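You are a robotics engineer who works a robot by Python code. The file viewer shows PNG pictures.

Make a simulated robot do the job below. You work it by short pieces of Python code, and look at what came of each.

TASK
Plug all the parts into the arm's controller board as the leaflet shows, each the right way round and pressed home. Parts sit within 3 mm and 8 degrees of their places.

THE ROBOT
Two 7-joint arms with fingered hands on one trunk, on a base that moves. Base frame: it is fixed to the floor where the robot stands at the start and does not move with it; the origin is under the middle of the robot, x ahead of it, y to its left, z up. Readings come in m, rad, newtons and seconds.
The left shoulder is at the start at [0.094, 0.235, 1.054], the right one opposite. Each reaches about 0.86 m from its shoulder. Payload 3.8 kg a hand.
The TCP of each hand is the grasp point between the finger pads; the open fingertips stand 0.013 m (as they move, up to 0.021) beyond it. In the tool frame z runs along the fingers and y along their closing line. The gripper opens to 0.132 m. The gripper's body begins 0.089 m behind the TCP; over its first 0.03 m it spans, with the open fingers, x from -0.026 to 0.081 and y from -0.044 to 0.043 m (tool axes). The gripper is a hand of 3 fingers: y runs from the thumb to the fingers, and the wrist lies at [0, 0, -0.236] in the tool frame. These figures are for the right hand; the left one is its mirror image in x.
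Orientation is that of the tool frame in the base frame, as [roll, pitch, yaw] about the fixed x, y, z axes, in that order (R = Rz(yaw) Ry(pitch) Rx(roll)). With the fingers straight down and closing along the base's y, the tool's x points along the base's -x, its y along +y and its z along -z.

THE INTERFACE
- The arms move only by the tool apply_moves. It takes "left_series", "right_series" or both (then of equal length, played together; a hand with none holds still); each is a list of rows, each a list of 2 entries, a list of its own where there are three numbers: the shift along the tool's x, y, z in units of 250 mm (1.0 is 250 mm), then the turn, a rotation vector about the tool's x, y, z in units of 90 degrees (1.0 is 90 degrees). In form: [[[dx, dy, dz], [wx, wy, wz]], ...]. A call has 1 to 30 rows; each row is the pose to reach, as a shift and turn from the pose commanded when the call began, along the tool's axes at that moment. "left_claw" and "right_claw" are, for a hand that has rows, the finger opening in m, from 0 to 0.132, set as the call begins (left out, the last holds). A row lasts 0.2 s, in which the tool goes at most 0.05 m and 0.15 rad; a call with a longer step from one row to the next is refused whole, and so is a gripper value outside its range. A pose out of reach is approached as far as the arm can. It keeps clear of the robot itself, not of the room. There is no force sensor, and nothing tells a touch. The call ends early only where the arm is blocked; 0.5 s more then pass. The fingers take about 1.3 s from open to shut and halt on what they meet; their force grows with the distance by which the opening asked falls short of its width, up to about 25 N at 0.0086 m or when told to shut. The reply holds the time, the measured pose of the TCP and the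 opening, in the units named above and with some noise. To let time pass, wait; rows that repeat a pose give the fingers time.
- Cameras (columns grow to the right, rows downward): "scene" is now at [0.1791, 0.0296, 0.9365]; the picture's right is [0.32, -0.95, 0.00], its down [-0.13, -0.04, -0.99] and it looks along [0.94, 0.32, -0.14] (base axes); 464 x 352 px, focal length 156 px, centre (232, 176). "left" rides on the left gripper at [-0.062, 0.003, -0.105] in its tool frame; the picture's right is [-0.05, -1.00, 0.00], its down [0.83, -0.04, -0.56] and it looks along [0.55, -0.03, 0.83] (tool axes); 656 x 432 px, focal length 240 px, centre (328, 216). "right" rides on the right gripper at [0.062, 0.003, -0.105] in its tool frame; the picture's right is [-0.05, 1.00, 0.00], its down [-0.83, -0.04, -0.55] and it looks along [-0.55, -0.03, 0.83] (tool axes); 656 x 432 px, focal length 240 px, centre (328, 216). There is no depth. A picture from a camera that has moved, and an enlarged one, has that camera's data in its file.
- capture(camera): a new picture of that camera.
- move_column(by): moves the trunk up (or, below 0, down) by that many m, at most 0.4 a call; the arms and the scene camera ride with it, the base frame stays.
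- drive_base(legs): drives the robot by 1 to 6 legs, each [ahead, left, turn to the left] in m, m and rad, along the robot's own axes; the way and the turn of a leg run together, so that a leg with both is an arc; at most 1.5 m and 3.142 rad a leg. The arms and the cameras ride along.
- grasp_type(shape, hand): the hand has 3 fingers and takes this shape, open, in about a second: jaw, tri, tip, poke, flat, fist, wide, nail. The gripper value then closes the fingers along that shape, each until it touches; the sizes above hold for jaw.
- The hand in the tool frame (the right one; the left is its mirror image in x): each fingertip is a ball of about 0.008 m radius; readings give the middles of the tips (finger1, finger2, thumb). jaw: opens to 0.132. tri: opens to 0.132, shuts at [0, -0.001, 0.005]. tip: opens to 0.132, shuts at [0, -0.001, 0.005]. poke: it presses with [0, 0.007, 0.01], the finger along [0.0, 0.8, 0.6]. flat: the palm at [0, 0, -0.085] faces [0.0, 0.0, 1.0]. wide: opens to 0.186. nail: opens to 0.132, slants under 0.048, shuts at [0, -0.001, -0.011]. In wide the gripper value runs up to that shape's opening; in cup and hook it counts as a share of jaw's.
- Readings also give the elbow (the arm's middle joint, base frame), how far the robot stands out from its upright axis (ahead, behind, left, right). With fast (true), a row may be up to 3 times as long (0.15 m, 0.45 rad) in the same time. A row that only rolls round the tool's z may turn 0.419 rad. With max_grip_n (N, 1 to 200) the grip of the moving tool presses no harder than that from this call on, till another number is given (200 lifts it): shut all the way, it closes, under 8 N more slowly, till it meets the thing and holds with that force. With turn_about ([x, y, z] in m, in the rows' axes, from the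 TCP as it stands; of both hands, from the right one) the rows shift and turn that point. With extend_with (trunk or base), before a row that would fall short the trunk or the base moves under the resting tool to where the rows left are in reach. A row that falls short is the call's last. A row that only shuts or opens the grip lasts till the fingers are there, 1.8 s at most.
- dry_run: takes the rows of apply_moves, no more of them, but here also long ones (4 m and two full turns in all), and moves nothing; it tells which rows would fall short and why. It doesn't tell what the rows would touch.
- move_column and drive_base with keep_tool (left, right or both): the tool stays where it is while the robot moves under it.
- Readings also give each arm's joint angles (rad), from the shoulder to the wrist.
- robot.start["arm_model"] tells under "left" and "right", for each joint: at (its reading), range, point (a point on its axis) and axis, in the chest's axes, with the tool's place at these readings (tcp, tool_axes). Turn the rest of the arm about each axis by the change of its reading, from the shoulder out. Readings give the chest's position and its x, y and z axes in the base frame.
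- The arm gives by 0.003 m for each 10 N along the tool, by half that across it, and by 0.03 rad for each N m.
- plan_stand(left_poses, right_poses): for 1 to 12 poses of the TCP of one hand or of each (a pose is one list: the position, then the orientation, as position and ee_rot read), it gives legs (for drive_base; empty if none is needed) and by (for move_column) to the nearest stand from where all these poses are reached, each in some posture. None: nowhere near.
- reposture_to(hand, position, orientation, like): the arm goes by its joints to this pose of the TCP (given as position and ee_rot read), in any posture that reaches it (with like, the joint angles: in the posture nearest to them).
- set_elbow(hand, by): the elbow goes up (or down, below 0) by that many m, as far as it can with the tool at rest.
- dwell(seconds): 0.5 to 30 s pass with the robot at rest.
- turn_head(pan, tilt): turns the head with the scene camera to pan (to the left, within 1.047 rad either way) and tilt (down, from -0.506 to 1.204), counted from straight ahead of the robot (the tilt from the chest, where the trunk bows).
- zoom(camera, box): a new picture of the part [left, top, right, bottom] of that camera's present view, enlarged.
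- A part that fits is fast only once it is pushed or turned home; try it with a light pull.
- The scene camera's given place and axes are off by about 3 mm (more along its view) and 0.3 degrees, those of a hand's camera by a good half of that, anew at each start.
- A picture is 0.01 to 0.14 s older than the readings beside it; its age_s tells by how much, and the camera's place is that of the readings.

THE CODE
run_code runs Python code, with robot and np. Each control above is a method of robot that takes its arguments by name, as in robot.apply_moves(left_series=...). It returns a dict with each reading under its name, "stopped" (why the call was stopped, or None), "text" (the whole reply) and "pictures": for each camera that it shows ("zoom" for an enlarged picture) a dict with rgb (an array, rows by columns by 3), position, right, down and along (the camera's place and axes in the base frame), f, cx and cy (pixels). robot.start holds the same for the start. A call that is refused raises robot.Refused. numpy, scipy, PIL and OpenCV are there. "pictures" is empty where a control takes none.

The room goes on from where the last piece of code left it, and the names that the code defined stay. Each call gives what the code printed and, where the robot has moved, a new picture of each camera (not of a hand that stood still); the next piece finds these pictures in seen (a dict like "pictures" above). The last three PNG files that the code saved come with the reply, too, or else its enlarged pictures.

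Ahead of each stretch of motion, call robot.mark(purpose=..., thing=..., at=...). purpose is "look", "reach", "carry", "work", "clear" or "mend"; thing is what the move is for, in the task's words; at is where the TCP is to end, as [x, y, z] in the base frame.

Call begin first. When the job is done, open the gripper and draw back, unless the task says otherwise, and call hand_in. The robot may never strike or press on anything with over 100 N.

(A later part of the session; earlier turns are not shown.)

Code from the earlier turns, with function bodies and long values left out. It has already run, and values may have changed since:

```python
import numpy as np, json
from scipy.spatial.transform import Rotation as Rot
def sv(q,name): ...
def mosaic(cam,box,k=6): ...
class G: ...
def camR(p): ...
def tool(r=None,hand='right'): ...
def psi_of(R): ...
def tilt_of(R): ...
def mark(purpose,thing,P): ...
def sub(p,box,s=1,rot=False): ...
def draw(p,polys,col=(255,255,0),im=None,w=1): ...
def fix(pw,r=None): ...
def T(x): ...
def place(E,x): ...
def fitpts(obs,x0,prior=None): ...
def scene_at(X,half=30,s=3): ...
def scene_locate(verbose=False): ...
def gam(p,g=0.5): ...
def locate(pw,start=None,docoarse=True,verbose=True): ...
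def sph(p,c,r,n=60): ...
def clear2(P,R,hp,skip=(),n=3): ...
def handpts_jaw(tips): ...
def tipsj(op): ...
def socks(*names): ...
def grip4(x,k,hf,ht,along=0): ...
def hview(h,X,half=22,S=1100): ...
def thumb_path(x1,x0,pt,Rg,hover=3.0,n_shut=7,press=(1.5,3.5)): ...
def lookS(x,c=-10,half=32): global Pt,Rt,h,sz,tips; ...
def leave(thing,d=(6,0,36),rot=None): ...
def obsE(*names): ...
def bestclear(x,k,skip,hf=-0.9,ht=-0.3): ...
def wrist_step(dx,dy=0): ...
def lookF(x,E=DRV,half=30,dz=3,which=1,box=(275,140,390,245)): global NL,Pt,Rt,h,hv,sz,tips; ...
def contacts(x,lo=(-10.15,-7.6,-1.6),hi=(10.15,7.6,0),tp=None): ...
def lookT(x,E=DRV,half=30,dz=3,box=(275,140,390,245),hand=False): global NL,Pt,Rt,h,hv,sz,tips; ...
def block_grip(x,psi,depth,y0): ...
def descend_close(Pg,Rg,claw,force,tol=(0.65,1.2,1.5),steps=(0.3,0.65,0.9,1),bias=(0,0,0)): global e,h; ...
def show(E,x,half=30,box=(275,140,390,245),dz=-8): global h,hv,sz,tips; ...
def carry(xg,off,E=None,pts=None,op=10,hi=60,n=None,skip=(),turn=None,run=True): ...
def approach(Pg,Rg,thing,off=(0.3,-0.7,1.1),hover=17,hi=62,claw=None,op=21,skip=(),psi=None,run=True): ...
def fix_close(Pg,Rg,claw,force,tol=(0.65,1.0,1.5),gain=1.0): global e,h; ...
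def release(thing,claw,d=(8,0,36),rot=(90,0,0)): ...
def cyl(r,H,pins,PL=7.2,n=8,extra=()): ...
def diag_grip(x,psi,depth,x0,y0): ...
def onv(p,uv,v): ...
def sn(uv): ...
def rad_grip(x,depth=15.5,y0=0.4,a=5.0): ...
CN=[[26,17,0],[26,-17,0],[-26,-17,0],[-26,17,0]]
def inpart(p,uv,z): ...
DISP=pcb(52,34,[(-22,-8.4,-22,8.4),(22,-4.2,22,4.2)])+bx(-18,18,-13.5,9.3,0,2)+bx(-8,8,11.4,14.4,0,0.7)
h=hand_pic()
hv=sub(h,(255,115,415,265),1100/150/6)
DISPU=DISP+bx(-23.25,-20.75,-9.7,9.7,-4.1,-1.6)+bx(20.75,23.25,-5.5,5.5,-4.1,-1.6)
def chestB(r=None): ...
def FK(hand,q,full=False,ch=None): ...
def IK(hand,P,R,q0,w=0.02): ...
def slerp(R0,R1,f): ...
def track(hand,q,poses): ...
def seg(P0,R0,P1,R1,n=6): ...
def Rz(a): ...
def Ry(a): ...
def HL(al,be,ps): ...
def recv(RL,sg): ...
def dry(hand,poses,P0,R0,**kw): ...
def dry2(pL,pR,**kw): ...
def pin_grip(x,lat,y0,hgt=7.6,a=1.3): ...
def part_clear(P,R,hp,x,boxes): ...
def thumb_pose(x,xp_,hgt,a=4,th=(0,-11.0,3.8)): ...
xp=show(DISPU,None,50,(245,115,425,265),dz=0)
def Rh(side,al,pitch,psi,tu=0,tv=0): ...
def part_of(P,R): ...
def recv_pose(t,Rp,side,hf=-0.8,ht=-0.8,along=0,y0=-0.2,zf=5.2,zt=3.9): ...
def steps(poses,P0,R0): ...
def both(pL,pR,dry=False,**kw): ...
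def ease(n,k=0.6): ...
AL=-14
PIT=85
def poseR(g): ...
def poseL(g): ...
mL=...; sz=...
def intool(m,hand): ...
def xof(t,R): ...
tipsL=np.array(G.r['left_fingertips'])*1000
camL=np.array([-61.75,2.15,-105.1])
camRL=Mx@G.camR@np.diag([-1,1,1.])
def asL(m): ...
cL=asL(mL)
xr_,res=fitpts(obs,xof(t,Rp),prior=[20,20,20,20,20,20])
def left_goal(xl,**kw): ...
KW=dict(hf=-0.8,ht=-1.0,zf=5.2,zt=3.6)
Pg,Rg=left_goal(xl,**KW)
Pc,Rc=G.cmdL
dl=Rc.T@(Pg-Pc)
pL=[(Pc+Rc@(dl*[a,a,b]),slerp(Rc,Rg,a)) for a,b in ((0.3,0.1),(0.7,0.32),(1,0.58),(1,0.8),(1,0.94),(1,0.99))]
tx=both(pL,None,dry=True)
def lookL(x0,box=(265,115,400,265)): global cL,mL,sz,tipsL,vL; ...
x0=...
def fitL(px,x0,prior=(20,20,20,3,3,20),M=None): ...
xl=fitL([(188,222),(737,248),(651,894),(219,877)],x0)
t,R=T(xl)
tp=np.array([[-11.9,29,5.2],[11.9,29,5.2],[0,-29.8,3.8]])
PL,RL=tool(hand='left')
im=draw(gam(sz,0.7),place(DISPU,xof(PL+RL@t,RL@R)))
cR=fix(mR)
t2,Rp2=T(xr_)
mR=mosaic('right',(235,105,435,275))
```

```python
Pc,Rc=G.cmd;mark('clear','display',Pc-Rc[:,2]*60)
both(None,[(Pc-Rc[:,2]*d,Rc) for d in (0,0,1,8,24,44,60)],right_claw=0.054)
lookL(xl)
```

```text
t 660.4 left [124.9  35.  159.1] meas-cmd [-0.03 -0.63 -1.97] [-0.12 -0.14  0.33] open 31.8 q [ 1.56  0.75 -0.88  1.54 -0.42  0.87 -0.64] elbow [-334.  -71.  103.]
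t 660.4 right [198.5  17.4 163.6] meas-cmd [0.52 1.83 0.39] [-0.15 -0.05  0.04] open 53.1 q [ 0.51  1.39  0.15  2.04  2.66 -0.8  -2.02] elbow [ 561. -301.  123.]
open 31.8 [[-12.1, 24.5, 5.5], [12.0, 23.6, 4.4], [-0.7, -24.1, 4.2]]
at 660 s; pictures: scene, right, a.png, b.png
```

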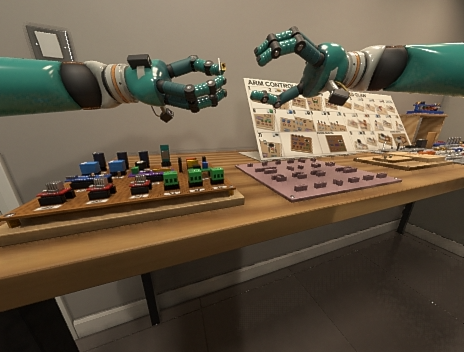

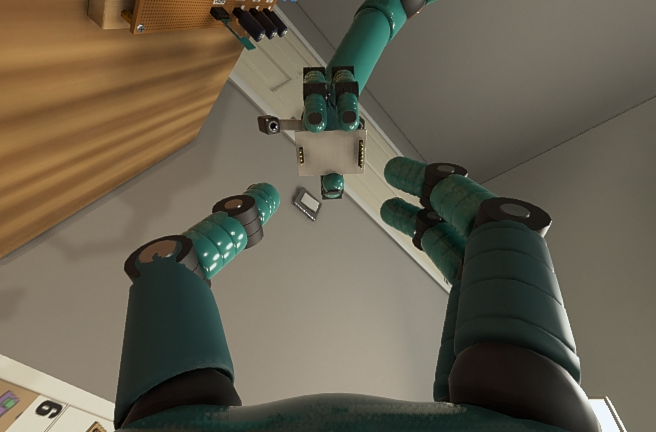

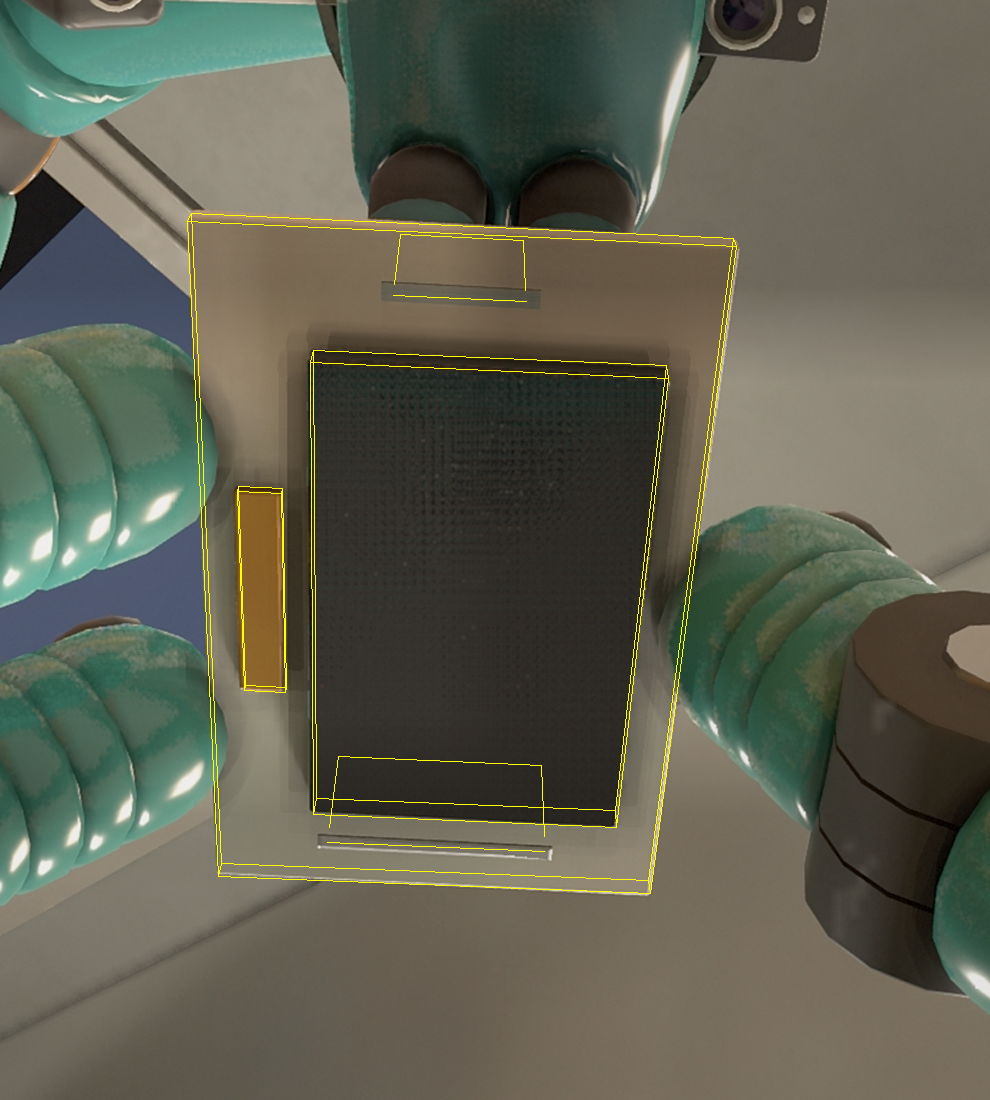

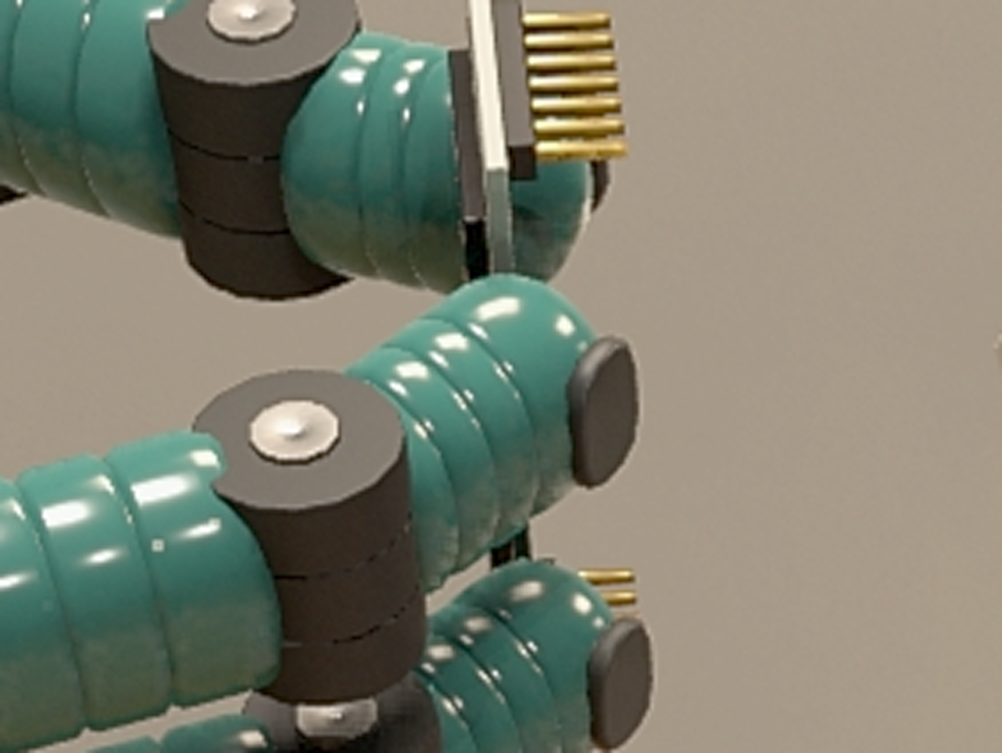

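```python
xl=fitL([(189,221),(738,248),(650,895),(218,876)],xl)
INHL=T(xl)
def toolL_for(xg):
    t,Rp=T(xg);Rt=Rp@INHL[1].T;return t-Rt@INHL[0],Rt
def hpL(op): return [(c*[-1,1,1],r,n) for c,r,n in handpts_jaw(tipsj(op))]
Pg,Rg=toolL_for([68.03,22.1,42,0,0,0]);print(Pg,psi_of(Rg),tilt_of(Rg))
for w in (34.8,27.6):
    Pb,Rb=toolL_for([68.03,22.1,w,0,0,0]);print(w,'closed',clear2(Pb,Rb,hpL(30),(),4),'open',clear2(Pb,Rb,hpL(40),(),4))
PL0,RL0=G.cmdL;Rv=Ry(180-PIT)@Rz(-AL)@RL0;aL0=np.array([psi_of(Rv),*tilt_of(Rv)]);aL=np.array([psi_of(Rg),*tilt_of(Rg)])
n=30;f=ease(n,0.5);Pm=Pg+[0,0,22]
pL=[(PL0+(Pm-PL0)*np.array([g,g,g**2.2]),Rh('left',AL*(1-g),(180-PIT)*(1-g),*(aL0+(aL-aL0)*g))) for g in f]
P0,R0=G.cmd;PRp=np.array([330,-50,150.])
fR=np.r_[ease(20,0.7),np.ones(10)]
pR=[(P0+(PRp-P0)*np.array([1-(1-g)**1.3,g,g]),Rh('right',AL*(1-g),PIT+(25-PIT)*g,228)) for g in fR]
print(steps(pL,*G.cmdL),steps(pR,*G.cmd));print(both(pL,pR,dry=True)[:200])
for hd,pp in (('left',pL),('right',pR)):
    q=np.array(G.r[hd+'_joint angles'])
    for i,(P,R) in enumerate(pp):
        q,e,m=IK(hd,P,R,q)
        if i%5==4: print(hd,i,P.round(0),q.round(2),round(e,3),FK(hd,q,True)[2][[3,5]].round(0).tolist(),clear2(P,R,hpL(31),(),1) if hd=='left' else '')
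```

```text
in left tool [ -1.3    0.18   3.49 179.16   1.01 179.71] [ 0.    0.01  0.   -0.01 -0.    0.   -0.   -0.  ]
[66.788  21.8752 45.5112] 89.71095466810833 [-1.0099  0.8361]
34.8 closed [(7.9, 'red', 'f1'), (8.1, 'yellow', 'th'), (8.8, 'sdispL', 'f2'), (11.9, 'buck.1', 'thn')] open [(7.6, 'buck.1', 'thn'), (10.2, 'buck.2', 'thn'), (11.1, 'red', 'f1'), (11.4, 'yellow', 'th')]
27.6 closed [(2.7, 'red', 'f1'), (3.0, 'yellow', 'th'), (5.5, 'sdispL', 'f2'), (7.7, 'buck.1', 'thn')] open [(3.7, 'buck.1', 'thn'), (4.8, 'buck.0', 'thn'), (7.1, 'red', 'f1'), (7.4, 'yellow', 'th')]
(np.float64(6.5), np.float64(0.134)) (np.float64(13.3), np.float64(0.091))
every row is in reach
left fingertips at the last pose, as now bent (base frame): [[0.706, 0.339, 0.906], [0.71, 0.363, 0.906], [0.661, 0.36, 0.907]]
right fingertips at the last pose, as now bent (ba
left 4 [119.  34. 161.] [ 1.65  0.82 -0.92  1.6  -0.55  0.84 -0.68] 0.0 [[-349.0, -67.0, 133.0], [-107.0, 100.0, 183.0]] [(77.9, 'RAD', 'f1p')]
left 9 [110.  32. 156.] [ 1.8   0.91 -1.    1.68 -0.79  0.86 -0.75] 0.0 [[-360.0, -63.0, 186.0], [-105.0, 83.0, 242.0]] [(79.3, 'RAD', 'f1m')]
left 14 [ 96.  29. 141.] [ 2.02  0.92 -1.11  1.72 -1.07  1.04 -0.92] 0.0 [[-343.0, -58.0, 245.0], [-73.0, 56.0, 304.0]] [(75.8, 'RAD', 'f2d')]
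left 19 [ 82.  26. 113.] [ 2.19  0.81 -1.22  1.68 -1.24  1.3  -1.22] 0.0 [[-297.0, -49.0, 283.0], [-14.0, 34.0, 329.0]] [(61.6, 'RAD', 'f2n')]
left 24 [72. 23. 86.] [ 2.26  0.68 -1.31  1.61 -1.31  1.49 -1.5 ] 0.0 [[-252.0, -45.0, 296.0], [39.0, 23.0, 320.0]] [(41.1, 'RAD', 'f2n')]
left 29 [67. 22. 68.] [ 2.29  0.59 -1.37  1.55 -1.34  1.59 -1.69] 0.0 [[-222.0, -43.0, 296.0], [71.0, 18.0, 304.0]] [(29.7, 'RAD', 'f2n')]
right 4 [221.   6. 161.] [ 0.43  1.5   0.24  1.99  2.66 -0.92 -1.98] 0.0 [[568.0, -310.0, 163.0], [446.0, -42.0, 216.0]] 
right 9 [276. -17. 157.] [ 0.31  1.68  0.46  1.88  2.54 -1.25 -1.88] 0.0 [[569.0, -315.0, 226.0], [469.0, -41.0, 292.0]] 
right 14 [320. -41. 152.] [ 0.29  1.8   0.57  1.86  2.35 -1.52 -1.82] 0.0 [[561.0, -309.0, 264.0], [450.0, -45.0, 349.0]] 
right 19 [330. -50. 150.] [ 0.29  1.84  0.59  1.89  2.29 -1.59 -1.8 ] 0.0 [[557.0, -307.0, 279.0], [430.0, -50.0, 364.0]] 
right 24 [330. -50. 150.] [ 0.29  1.84  0.59  1.89  2.29 -1.59 -1.8 ] 0.0 [[557.0, -307.0, 279.0], [430.0, -50.0, 364.0]] 
right 29 [330. -50. 150.] [ 0.29  1.84  0.59  1.89  2.29 -1.59 -1.8 ] 0.0 [[557.0, -307.0, 279.0], [430.0, -50.0, 364.0]]
at 660 s; pictures: scene
```

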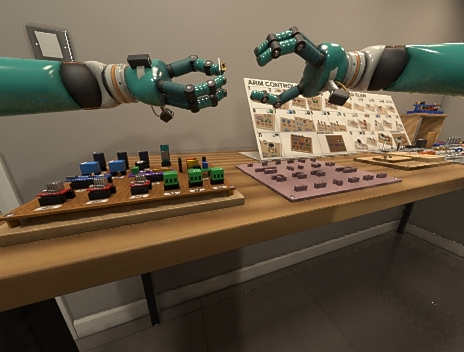

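```python
Pm=Pg+[0,0,4]
pL=[(PL0+(Pm-PL0)*np.array([g,g,g**2.4]),Rh('left',AL*(1-g),(180-PIT)*(1-g),*(aL0+(aL-aL0)*g))) for g in f]
print(steps(pL,*G.cmdL),min(clear2(P,R,hpL(31),(),1)[0] for P,R in pL))
tx=both(pL,pR,dry=True);print(tx[:40])
def picL(verbose=True):
    m=mosaic('left',(0,0,656,432));P,R=tool(hand='left');q=dict(m);q['position']=P+R@camL;q['right'],q['down'],q['along']=(R@camRL).T
    p=locate(m,start=q,docoarse=True,verbose=False);G.hL=p;Pt,Rt=trueL(p)
    print('board fix nh',p.get('nh'),'dpos',(p['position']-q['position']).round(2),'drot',(Rot.from_matrix(camR(p)@camR(q).T).as_rotvec()*1000).round(1))
    print('true tool',Pt.round(2),'psi %.2f'%psi_of(Rt),'tilt',tilt_of(Rt).round(2),'true-cmd',(Pt-G.cmdL[0]).round(2));return p
def trueL(h):
    R=camR(h)@camRL.T;return h['position']-R@camL,R
def predL(h):
    Pt,Rt=trueL(h);return xof(Pt+Rt@INHL[0],Rt@INHL[1])
def lookB(x=None,half=42,box=(265,110,400,255),dz=-9,g=0.65):
    global h,hv,sz,xp
    h=picL();print('tips',(np.array(G.r['left_fingertips'])*1000).round(1).tolist(),'open %.1f'%(G.r['left_opening']*1000))
    xp=predL(h) if x is None else np.array(x,float);print('pred',predL(h).round(2))
    hv=sub(h,box,1100/(box[3]-box[1])/6);draw(hv,socks('sdispL','sdispR'),col=(0,255,255),im=draw(gam(hv,g),place(DISP,xp))).save('a.png')
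    scene_locate();sz=scene_at(xp[:3]+[0,0,dz],half);draw(sz,socks('sdispL','sdispR'),col=(0,255,255),im=draw(gam(sz,g),place(DISP,xp))).save('b.png')
if tx.startswith('every') and steps(pL,*G.cmdL)[1]<0.15:
    mark('carry','display',Pm);both(pL,pR);lookB()
```

```text
(np.float64(7.7), np.float64(0.134)) (17.6, 'sdispL', 'f2')
every row is in reach
left fingertips at
t 666.7 left [67.7 21.1 47.7] meas-cmd [ 0.95 -0.76 -1.8 ] [ 0.05  0.08 -0.07] open 31.5 q [ 2.25  0.58 -1.39  1.57 -1.36  1.56 -1.68] elbow [-222.  -41.  286.]
t 666.7 right [330.9 -48.7 151.2] meas-cmd [0.9  1.28 1.22] [-0.11 -0.31  0.12] open 53.1 q [ 0.4   1.82  0.49  1.9   2.28 -1.6  -1.78] elbow [ 559. -302.  276.]
board fix nh 2157 dpos [-0.58 -0.15 -0.17] drot [-4.1  3.1  3.4]
true tool [66.84 20.31 47.75] psi 89.98 tilt [-1.27  0.54] true-cmd [ 0.05 -1.57 -1.76]
tips [[-12.1, 22.5, 5.2], [12.6, 23.0, 4.1], [-0.7, -24.1, 4.2]] open 31.5
pred [68.06 20.52 44.23 -0.29  0.26  0.27]
at 667 s; pictures: scene, right, left, a.png, b.png
```

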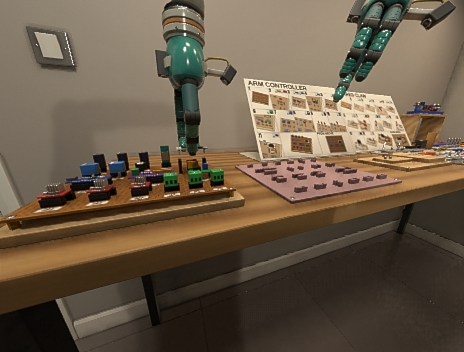

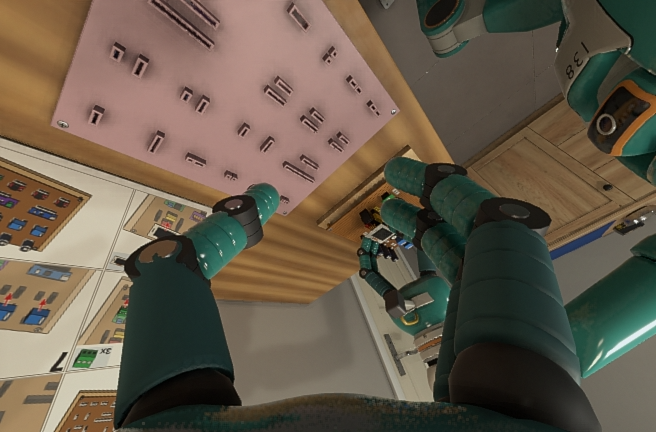

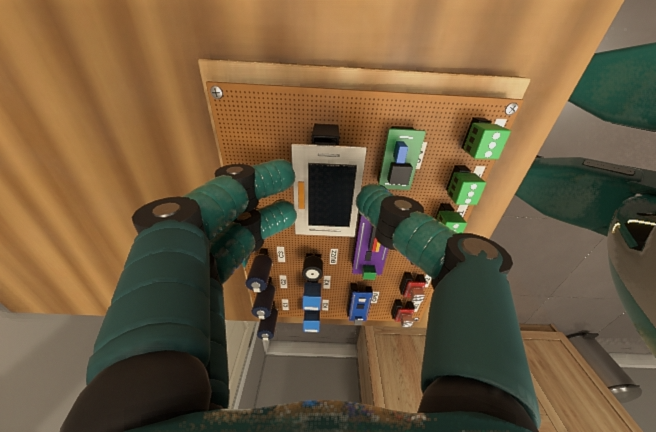

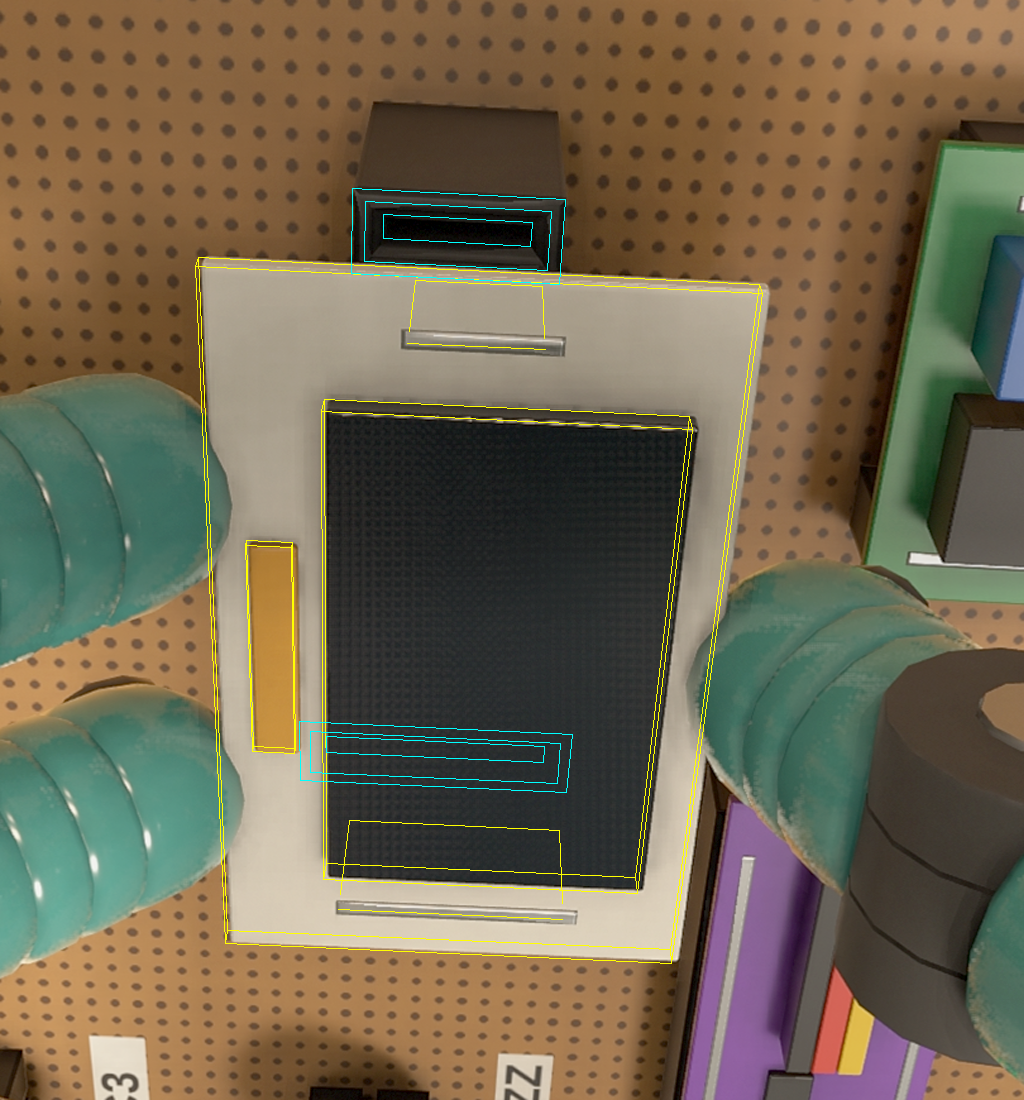

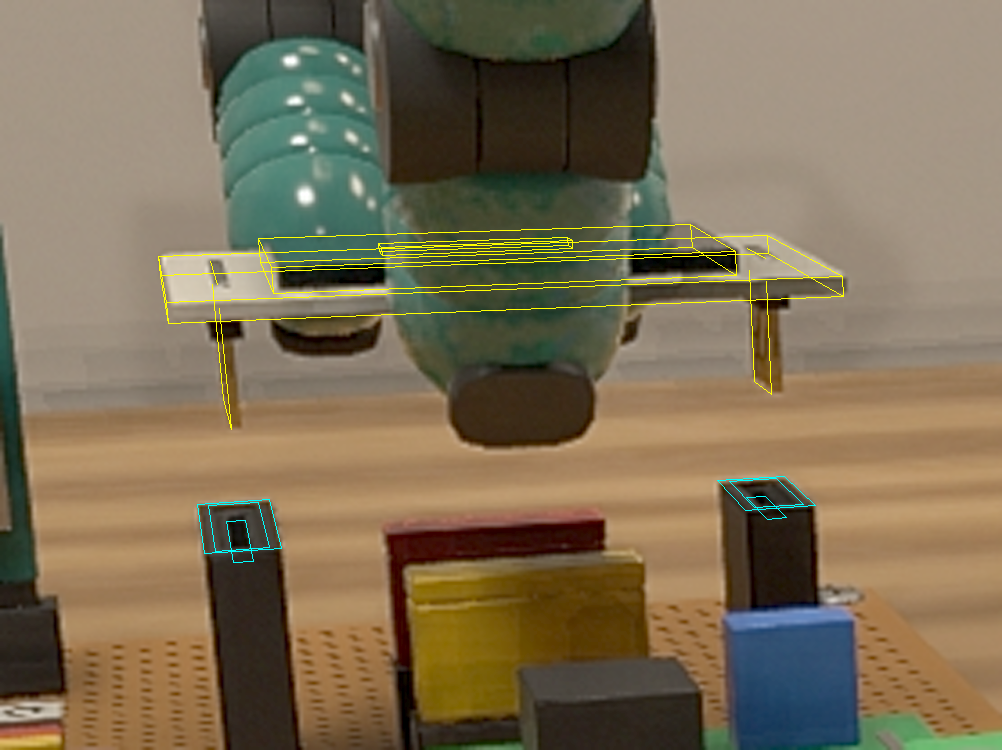

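```python
def nudgeL(st,R=None,claw=None,force=None):
    P0,R0=G.cmdL;n=len(st);kw={}
    if claw is not None: kw['left_claw']=claw/1000
    if force is not None: kw['max_grip_n']=force
    return both([(P0+np.array(s,float),R0 if R is None else slerp(R0,R,min(1,(i+1)/max(1,n-1)))) for i,s in enumerate(st)],None,**kw)
def c_ofL(Pg,Rg):
    Pt,Rt=trueL(G.hL);return Pg+(G.cmdL[0]-Pt),Rg@Rt.T@G.cmdL[1]
xf,res=fitpts([(hv,CN,[(197,267),(768,293),(677,962),(226,943)])],xp,prior=[2,2,0.3,0.4,0.4,2]);print(xf.round(2),np.round(res[:8],2))
Pt,Rt=trueL(h);t,R=T(xf);INHL=(Rt.T@(t-Pt),Rt.T@R)
Pg,Rg=toolL_for([68.03,22.2,36.8,0,0,0]);Pc,Rc=c_ofL(Pg,Rg);d=Pc-G.cmdL[0];print(d.round(2),np.degrees(Rot.from_matrix(G.cmdL[1].T@Rc).as_rotvec()).round(2))
nudgeL([d*[0.5,0.5,0.3],d*[0.85,0.85,0.72],d*[0.85,0.85,1]],R=Rc)
lookB()
```

```text
[68.21 20.34 44.35 -0.21  0.08  0.31] [ 0.04 -0.07 -0.07 -0.   -0.13  0.04  0.16  0.03]
[-0.19  1.86 -7.55] [-0.22 -0.08  0.31]
t 667.5 left [66.2 23.6 39.8] meas-cmd [-0.44  0.13 -2.15] [-0.2   0.04  0.14] open 31.5 q [ 2.24  0.58 -1.4   1.58 -1.38  1.54 -1.68] elbow [-223.  -44.  285.]
t 667.5 right [330.9 -48.8 151.2] meas-cmd [0.92 1.18 1.22] [-0.28 -0.21 -0.02] open 53.1 q [ 0.4   1.82  0.49  1.9   2.28 -1.6  -1.78] elbow [ 559. -302.  276.]
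board fix nh 2158 dpos [ 0.2  -0.44  0.34] drot [-3.1  2.6  4.8]
true tool [66.12 22.52 40.32] psi 89.53 tilt [-1.11  1.07] true-cmd [-0.52 -0.93 -1.65]
tips [[-12.1, 22.5, 5.2], [12.6, 23.0, 4.1], [-0.7, -24.1, 4.2]] open 31.5
pred [67.5  22.57 36.92  0.31 -0.07 -0.14]
at 668 s; pictures: scene, left, a.png, b.png
```

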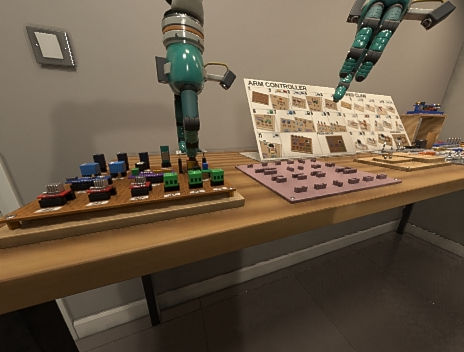

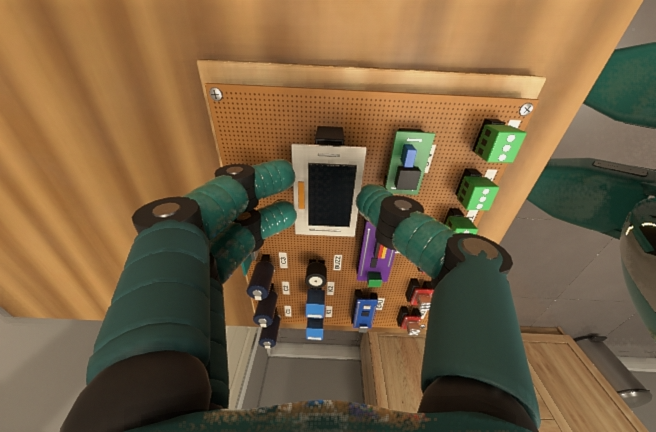

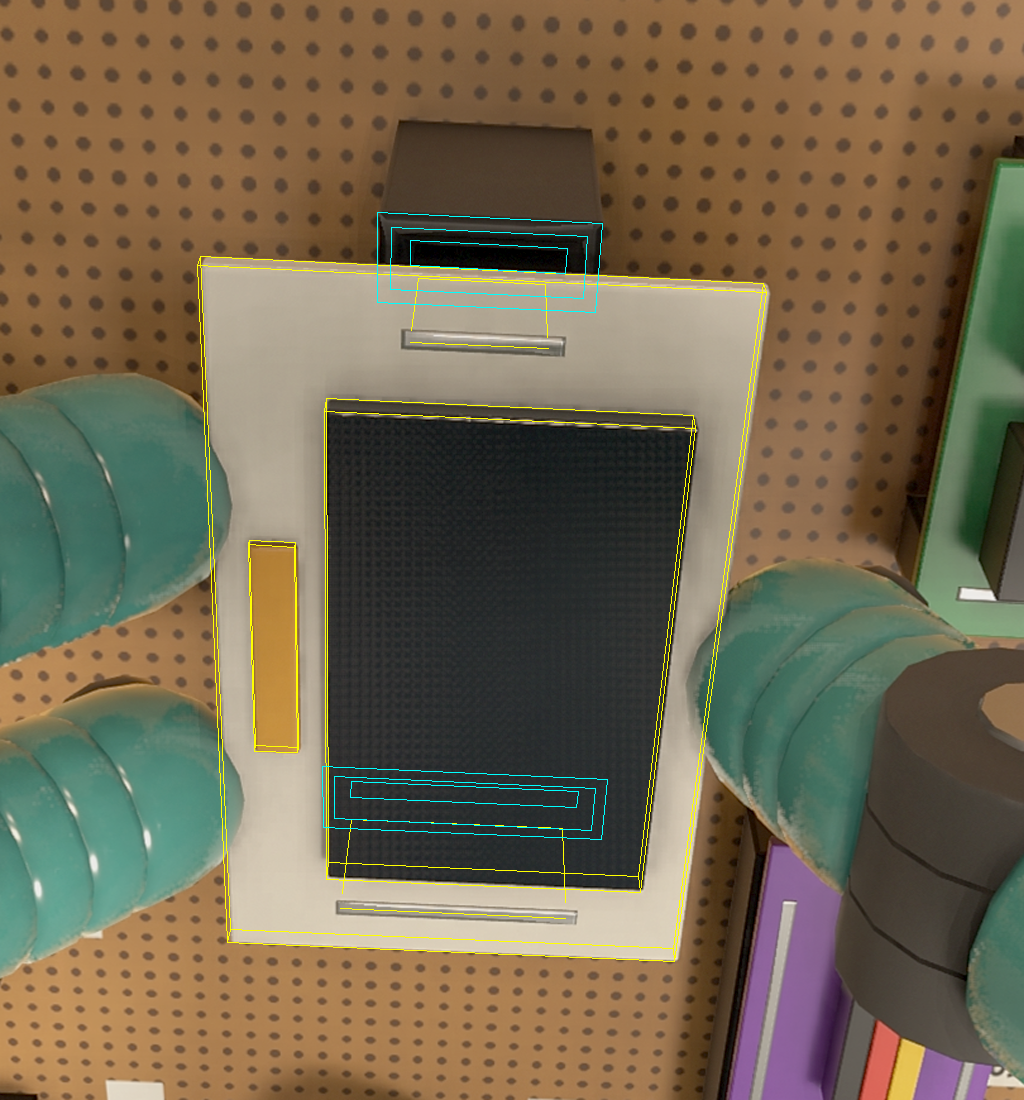

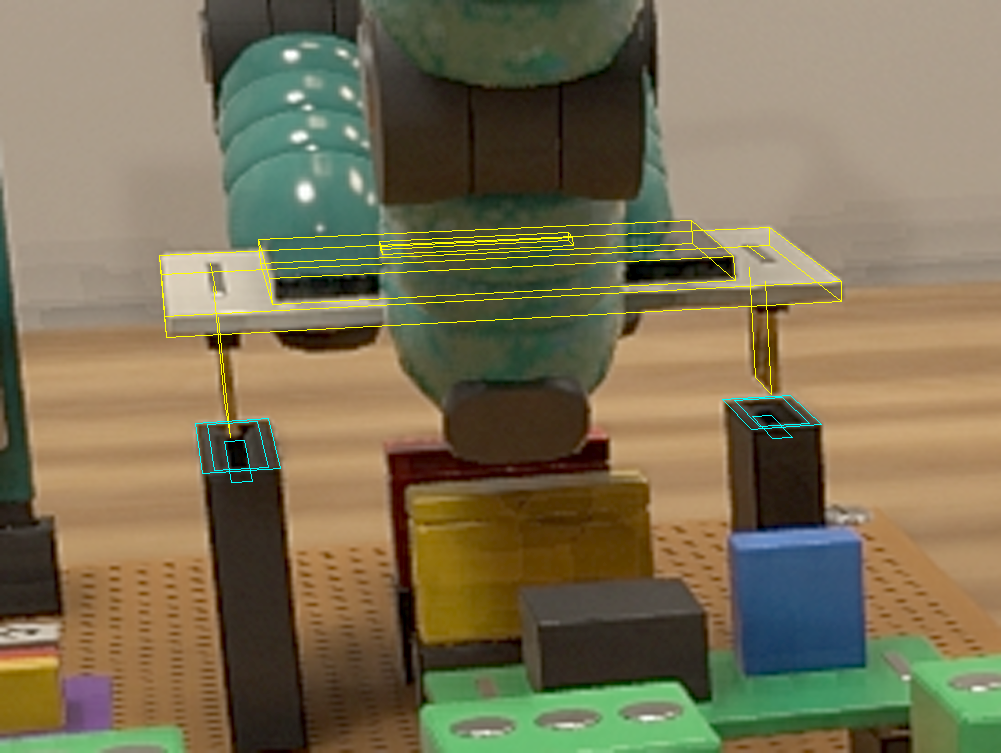

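```python
nudgeL([(0.35,-0.25,-1.0),(0.35,-0.25,-2.2),(0.35,-0.25,-3.2)])
lookB()
```

```text
t 668.4 left [67.1 22.8 37.9] meas-cmd [ 0.15 -0.37 -0.85] [-0.2   0.04  0.14] open 31.5 q [ 2.24  0.58 -1.4   1.58 -1.39  1.54 -1.68] elbow [-221.  -38.  280.]
t 668.4 right [330.9 -48.8 151.2] meas-cmd [0.92 1.18 1.22] [-0.28 -0.21 -0.02] open 53.1 q [ 0.4   1.82  0.49  1.9   2.28 -1.6  -1.78] elbow [ 559. -302.  276.]
board fix nh 2159 dpos [-0.55 -0.58 -0.28] drot [-3.2  2.2  4.3]
true tool [66.35 21.64 37.77] psi 89.50 tilt [-1.09  1.06] true-cmd [-0.63 -1.56 -0.99]
tips [[-12.1, 22.5, 5.2], [12.6, 23.0, 4.1], [-0.7, -24.1, 4.2]] open 31.5
pred [67.73 21.69 34.38  0.3  -0.09 -0.16]
at 668 s; pictures: scene, a.png, b.png
```

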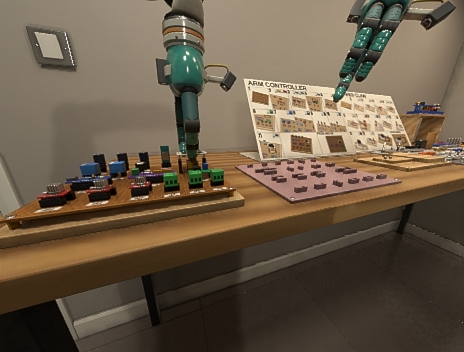

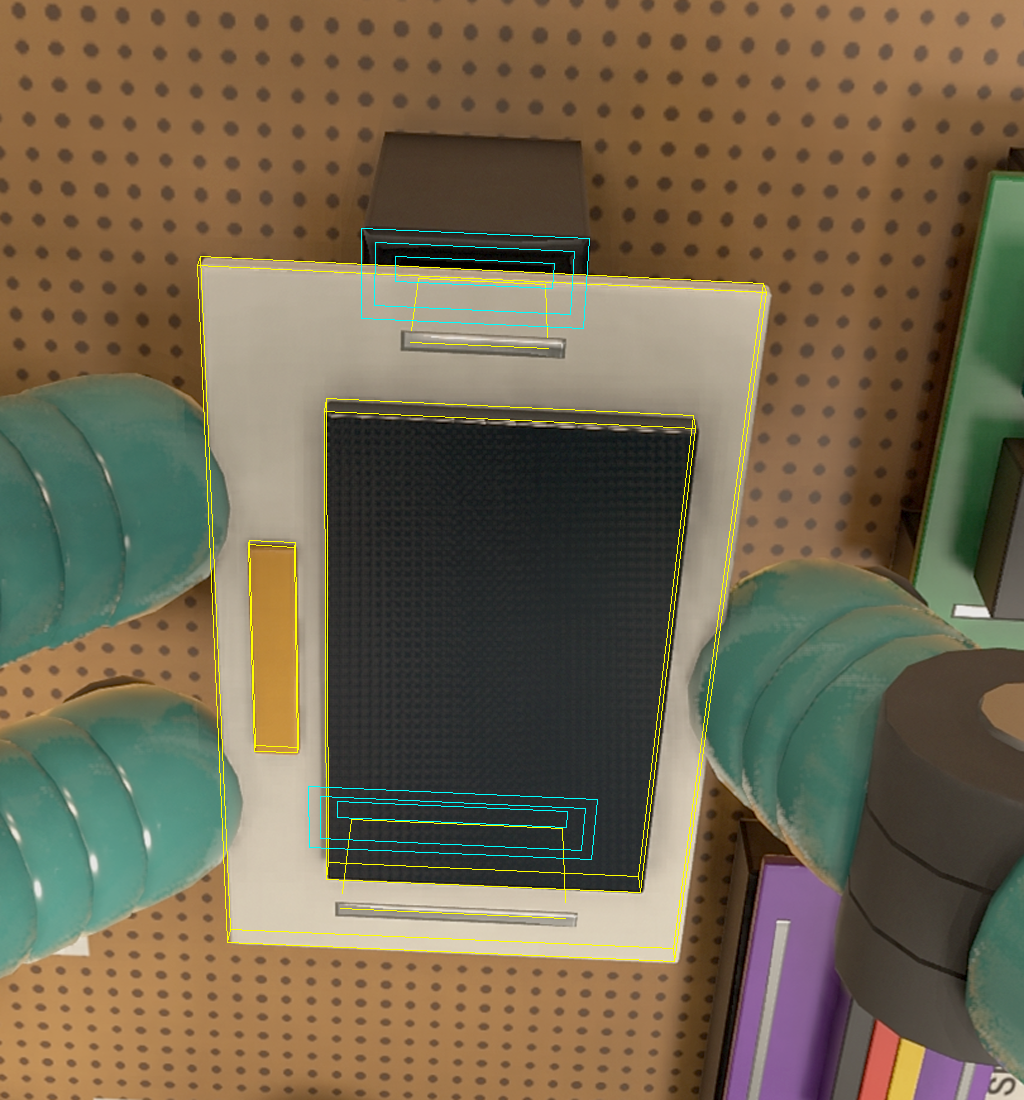

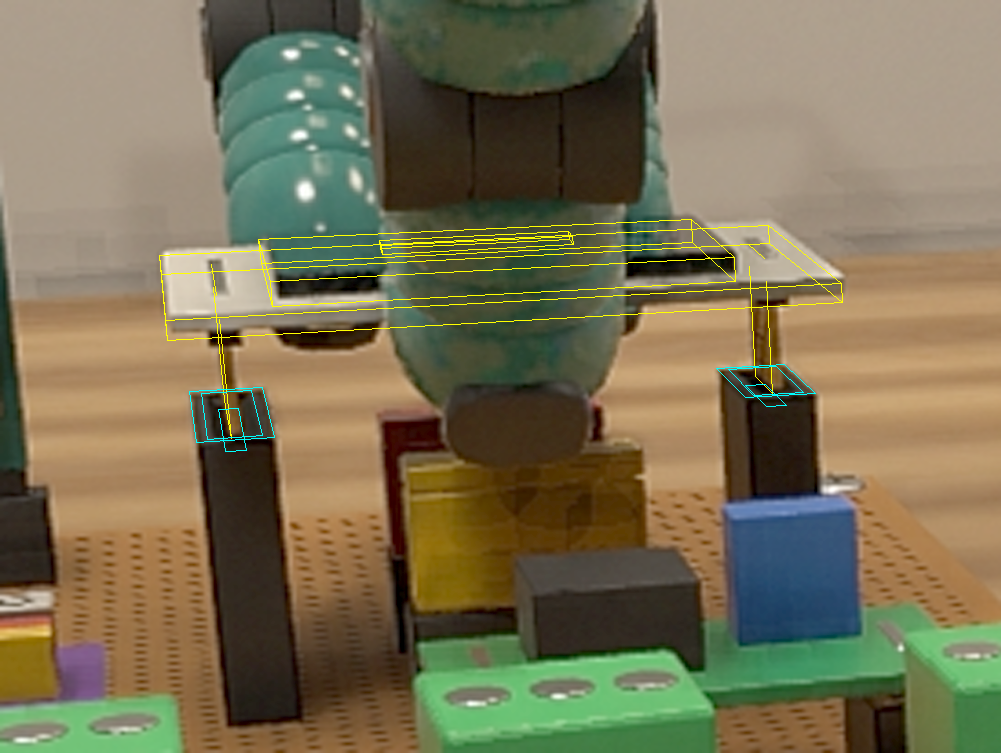

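```python
hM=h
mark('work','display',G.cmdL[0]+[0.3,0,-3])
nudgeL([(0.1,0,0),(0.15,0,-0.4),(0.2,0,-1.2),(0.25,0,-2.1),(0.3,0,-3.0)],force=18)
lookB(x=[68.03,22.2,34,0,0,0])
```

```text
t 669.5 left [66.5 22.8 37.4] meas-cmd [-0.75 -0.37  1.65] [-0.2   0.04  0.14] open 30.5 q [ 2.23  0.58 -1.4   1.58 -1.39  1.54 -1.68] elbow [-222.  -40.  282.]
t 669.5 right [330.8 -48.9 151.3] meas-cmd [0.84 1.06 1.32] [-0.05 -0.2   0.16] open 53.1 q [ 0.4   1.82  0.49  1.9   2.28 -1.6  -1.78] elbow [ 559. -302.  276.]
board fix nh 2161 dpos [ 0.16 -0.12 -1.6 ] drot [-3.1  2.   4.9]
true tool [66.47 22.08 35.94] psi 89.54 tilt [-1.08  1.07] true-cmd [-0.81 -1.12  0.18]
tips [[-12.1, 22.5, 5.2], [12.6, 23.0, 4.1], [0.3, -23.0, 3.6]] open 30.5
pred [67.86 22.13 32.55  0.31 -0.1  -0.13]
at 670 s; pictures: scene, a.png, b.png
```

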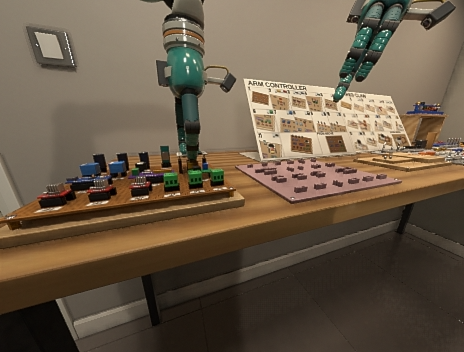

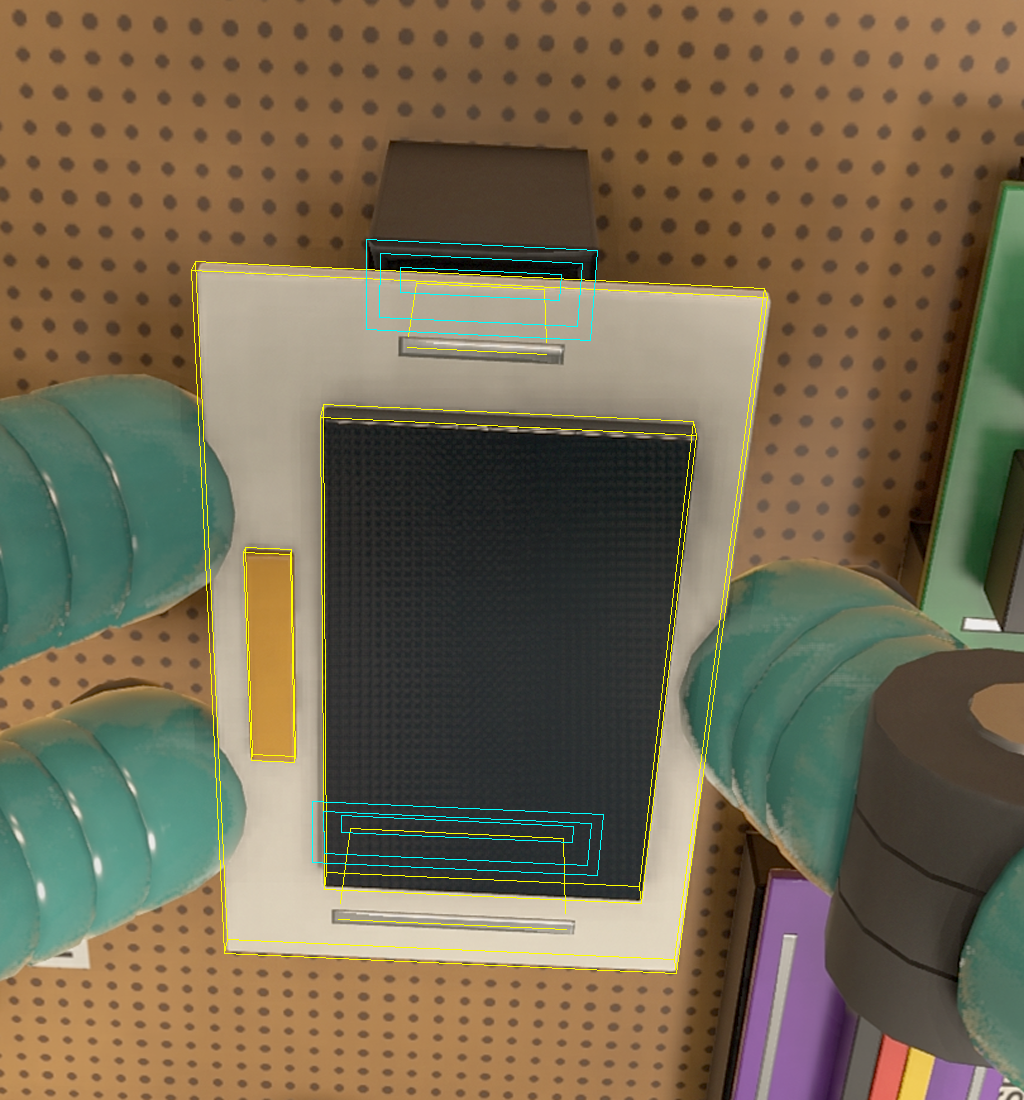

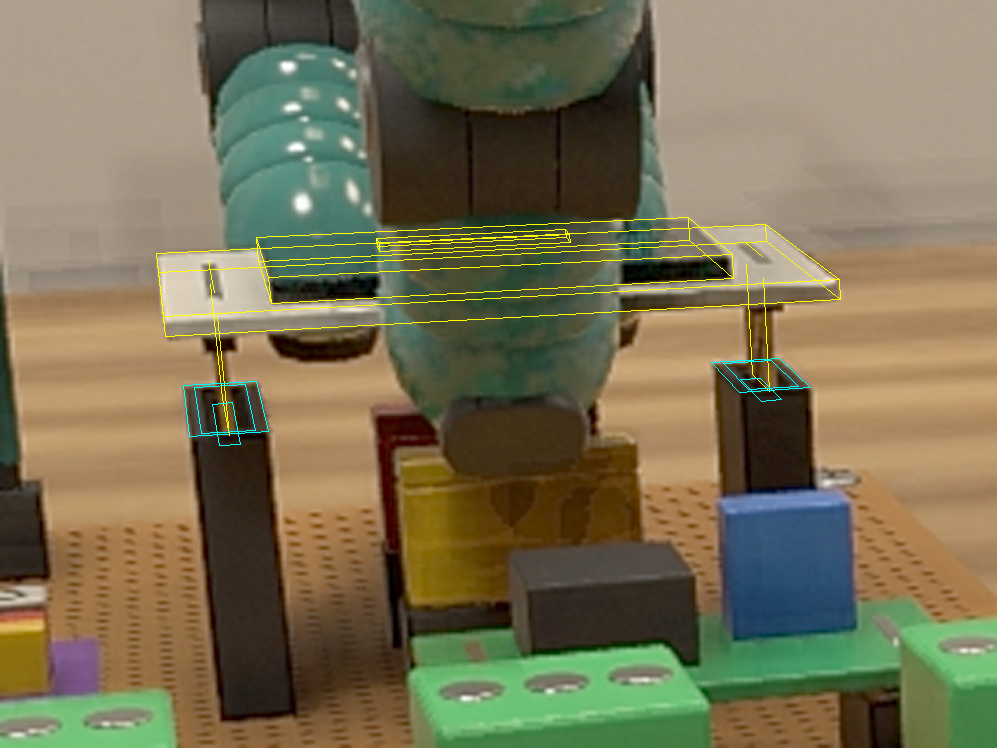

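```python
nudgeL([(0,0,0.3),(0,0,1.0),(0,0,2.0),(0,0,3.2),(0,0,4.4),(0,0,5.2)],force=1)
lookB(x=[68.03,22.2,34,0,0,0])
```

```text
t 670.8 left [66.9 23.1 39.3] meas-cmd [-0.39 -0.11 -1.65] [-0.2   0.04  0.14] open 31.3 q [ 2.24  0.58 -1.4   1.58 -1.39  1.54 -1.68] elbow [-224.  -39.  287.]
t 670.8 right [330.9 -48.8 151.2] meas-cmd [0.92 1.18 1.22] [-0.15 -0.11  0.24] open 53.1 q [ 0.4   1.82  0.49  1.9   2.28 -1.6  -1.78] elbow [ 559. -302.  276.]
board fix nh 2168 dpos [-0.12 -0.6  -0.57] drot [-3.3  2.6  4.3]
true tool [66.5  21.88 38.91] psi 89.50 tilt [-1.11  1.06] true-cmd [-0.78 -1.32 -2.05]
tips [[-11.9, 23.7, 5.2], [12.0, 23.9, 4.6], [-0.2, -25.6, 4.3]] open 31.3
pred [67.88 21.93 35.51  0.29 -0.07 -0.17]
at 671 s; pictures: scene, left, a.png, b.png
```

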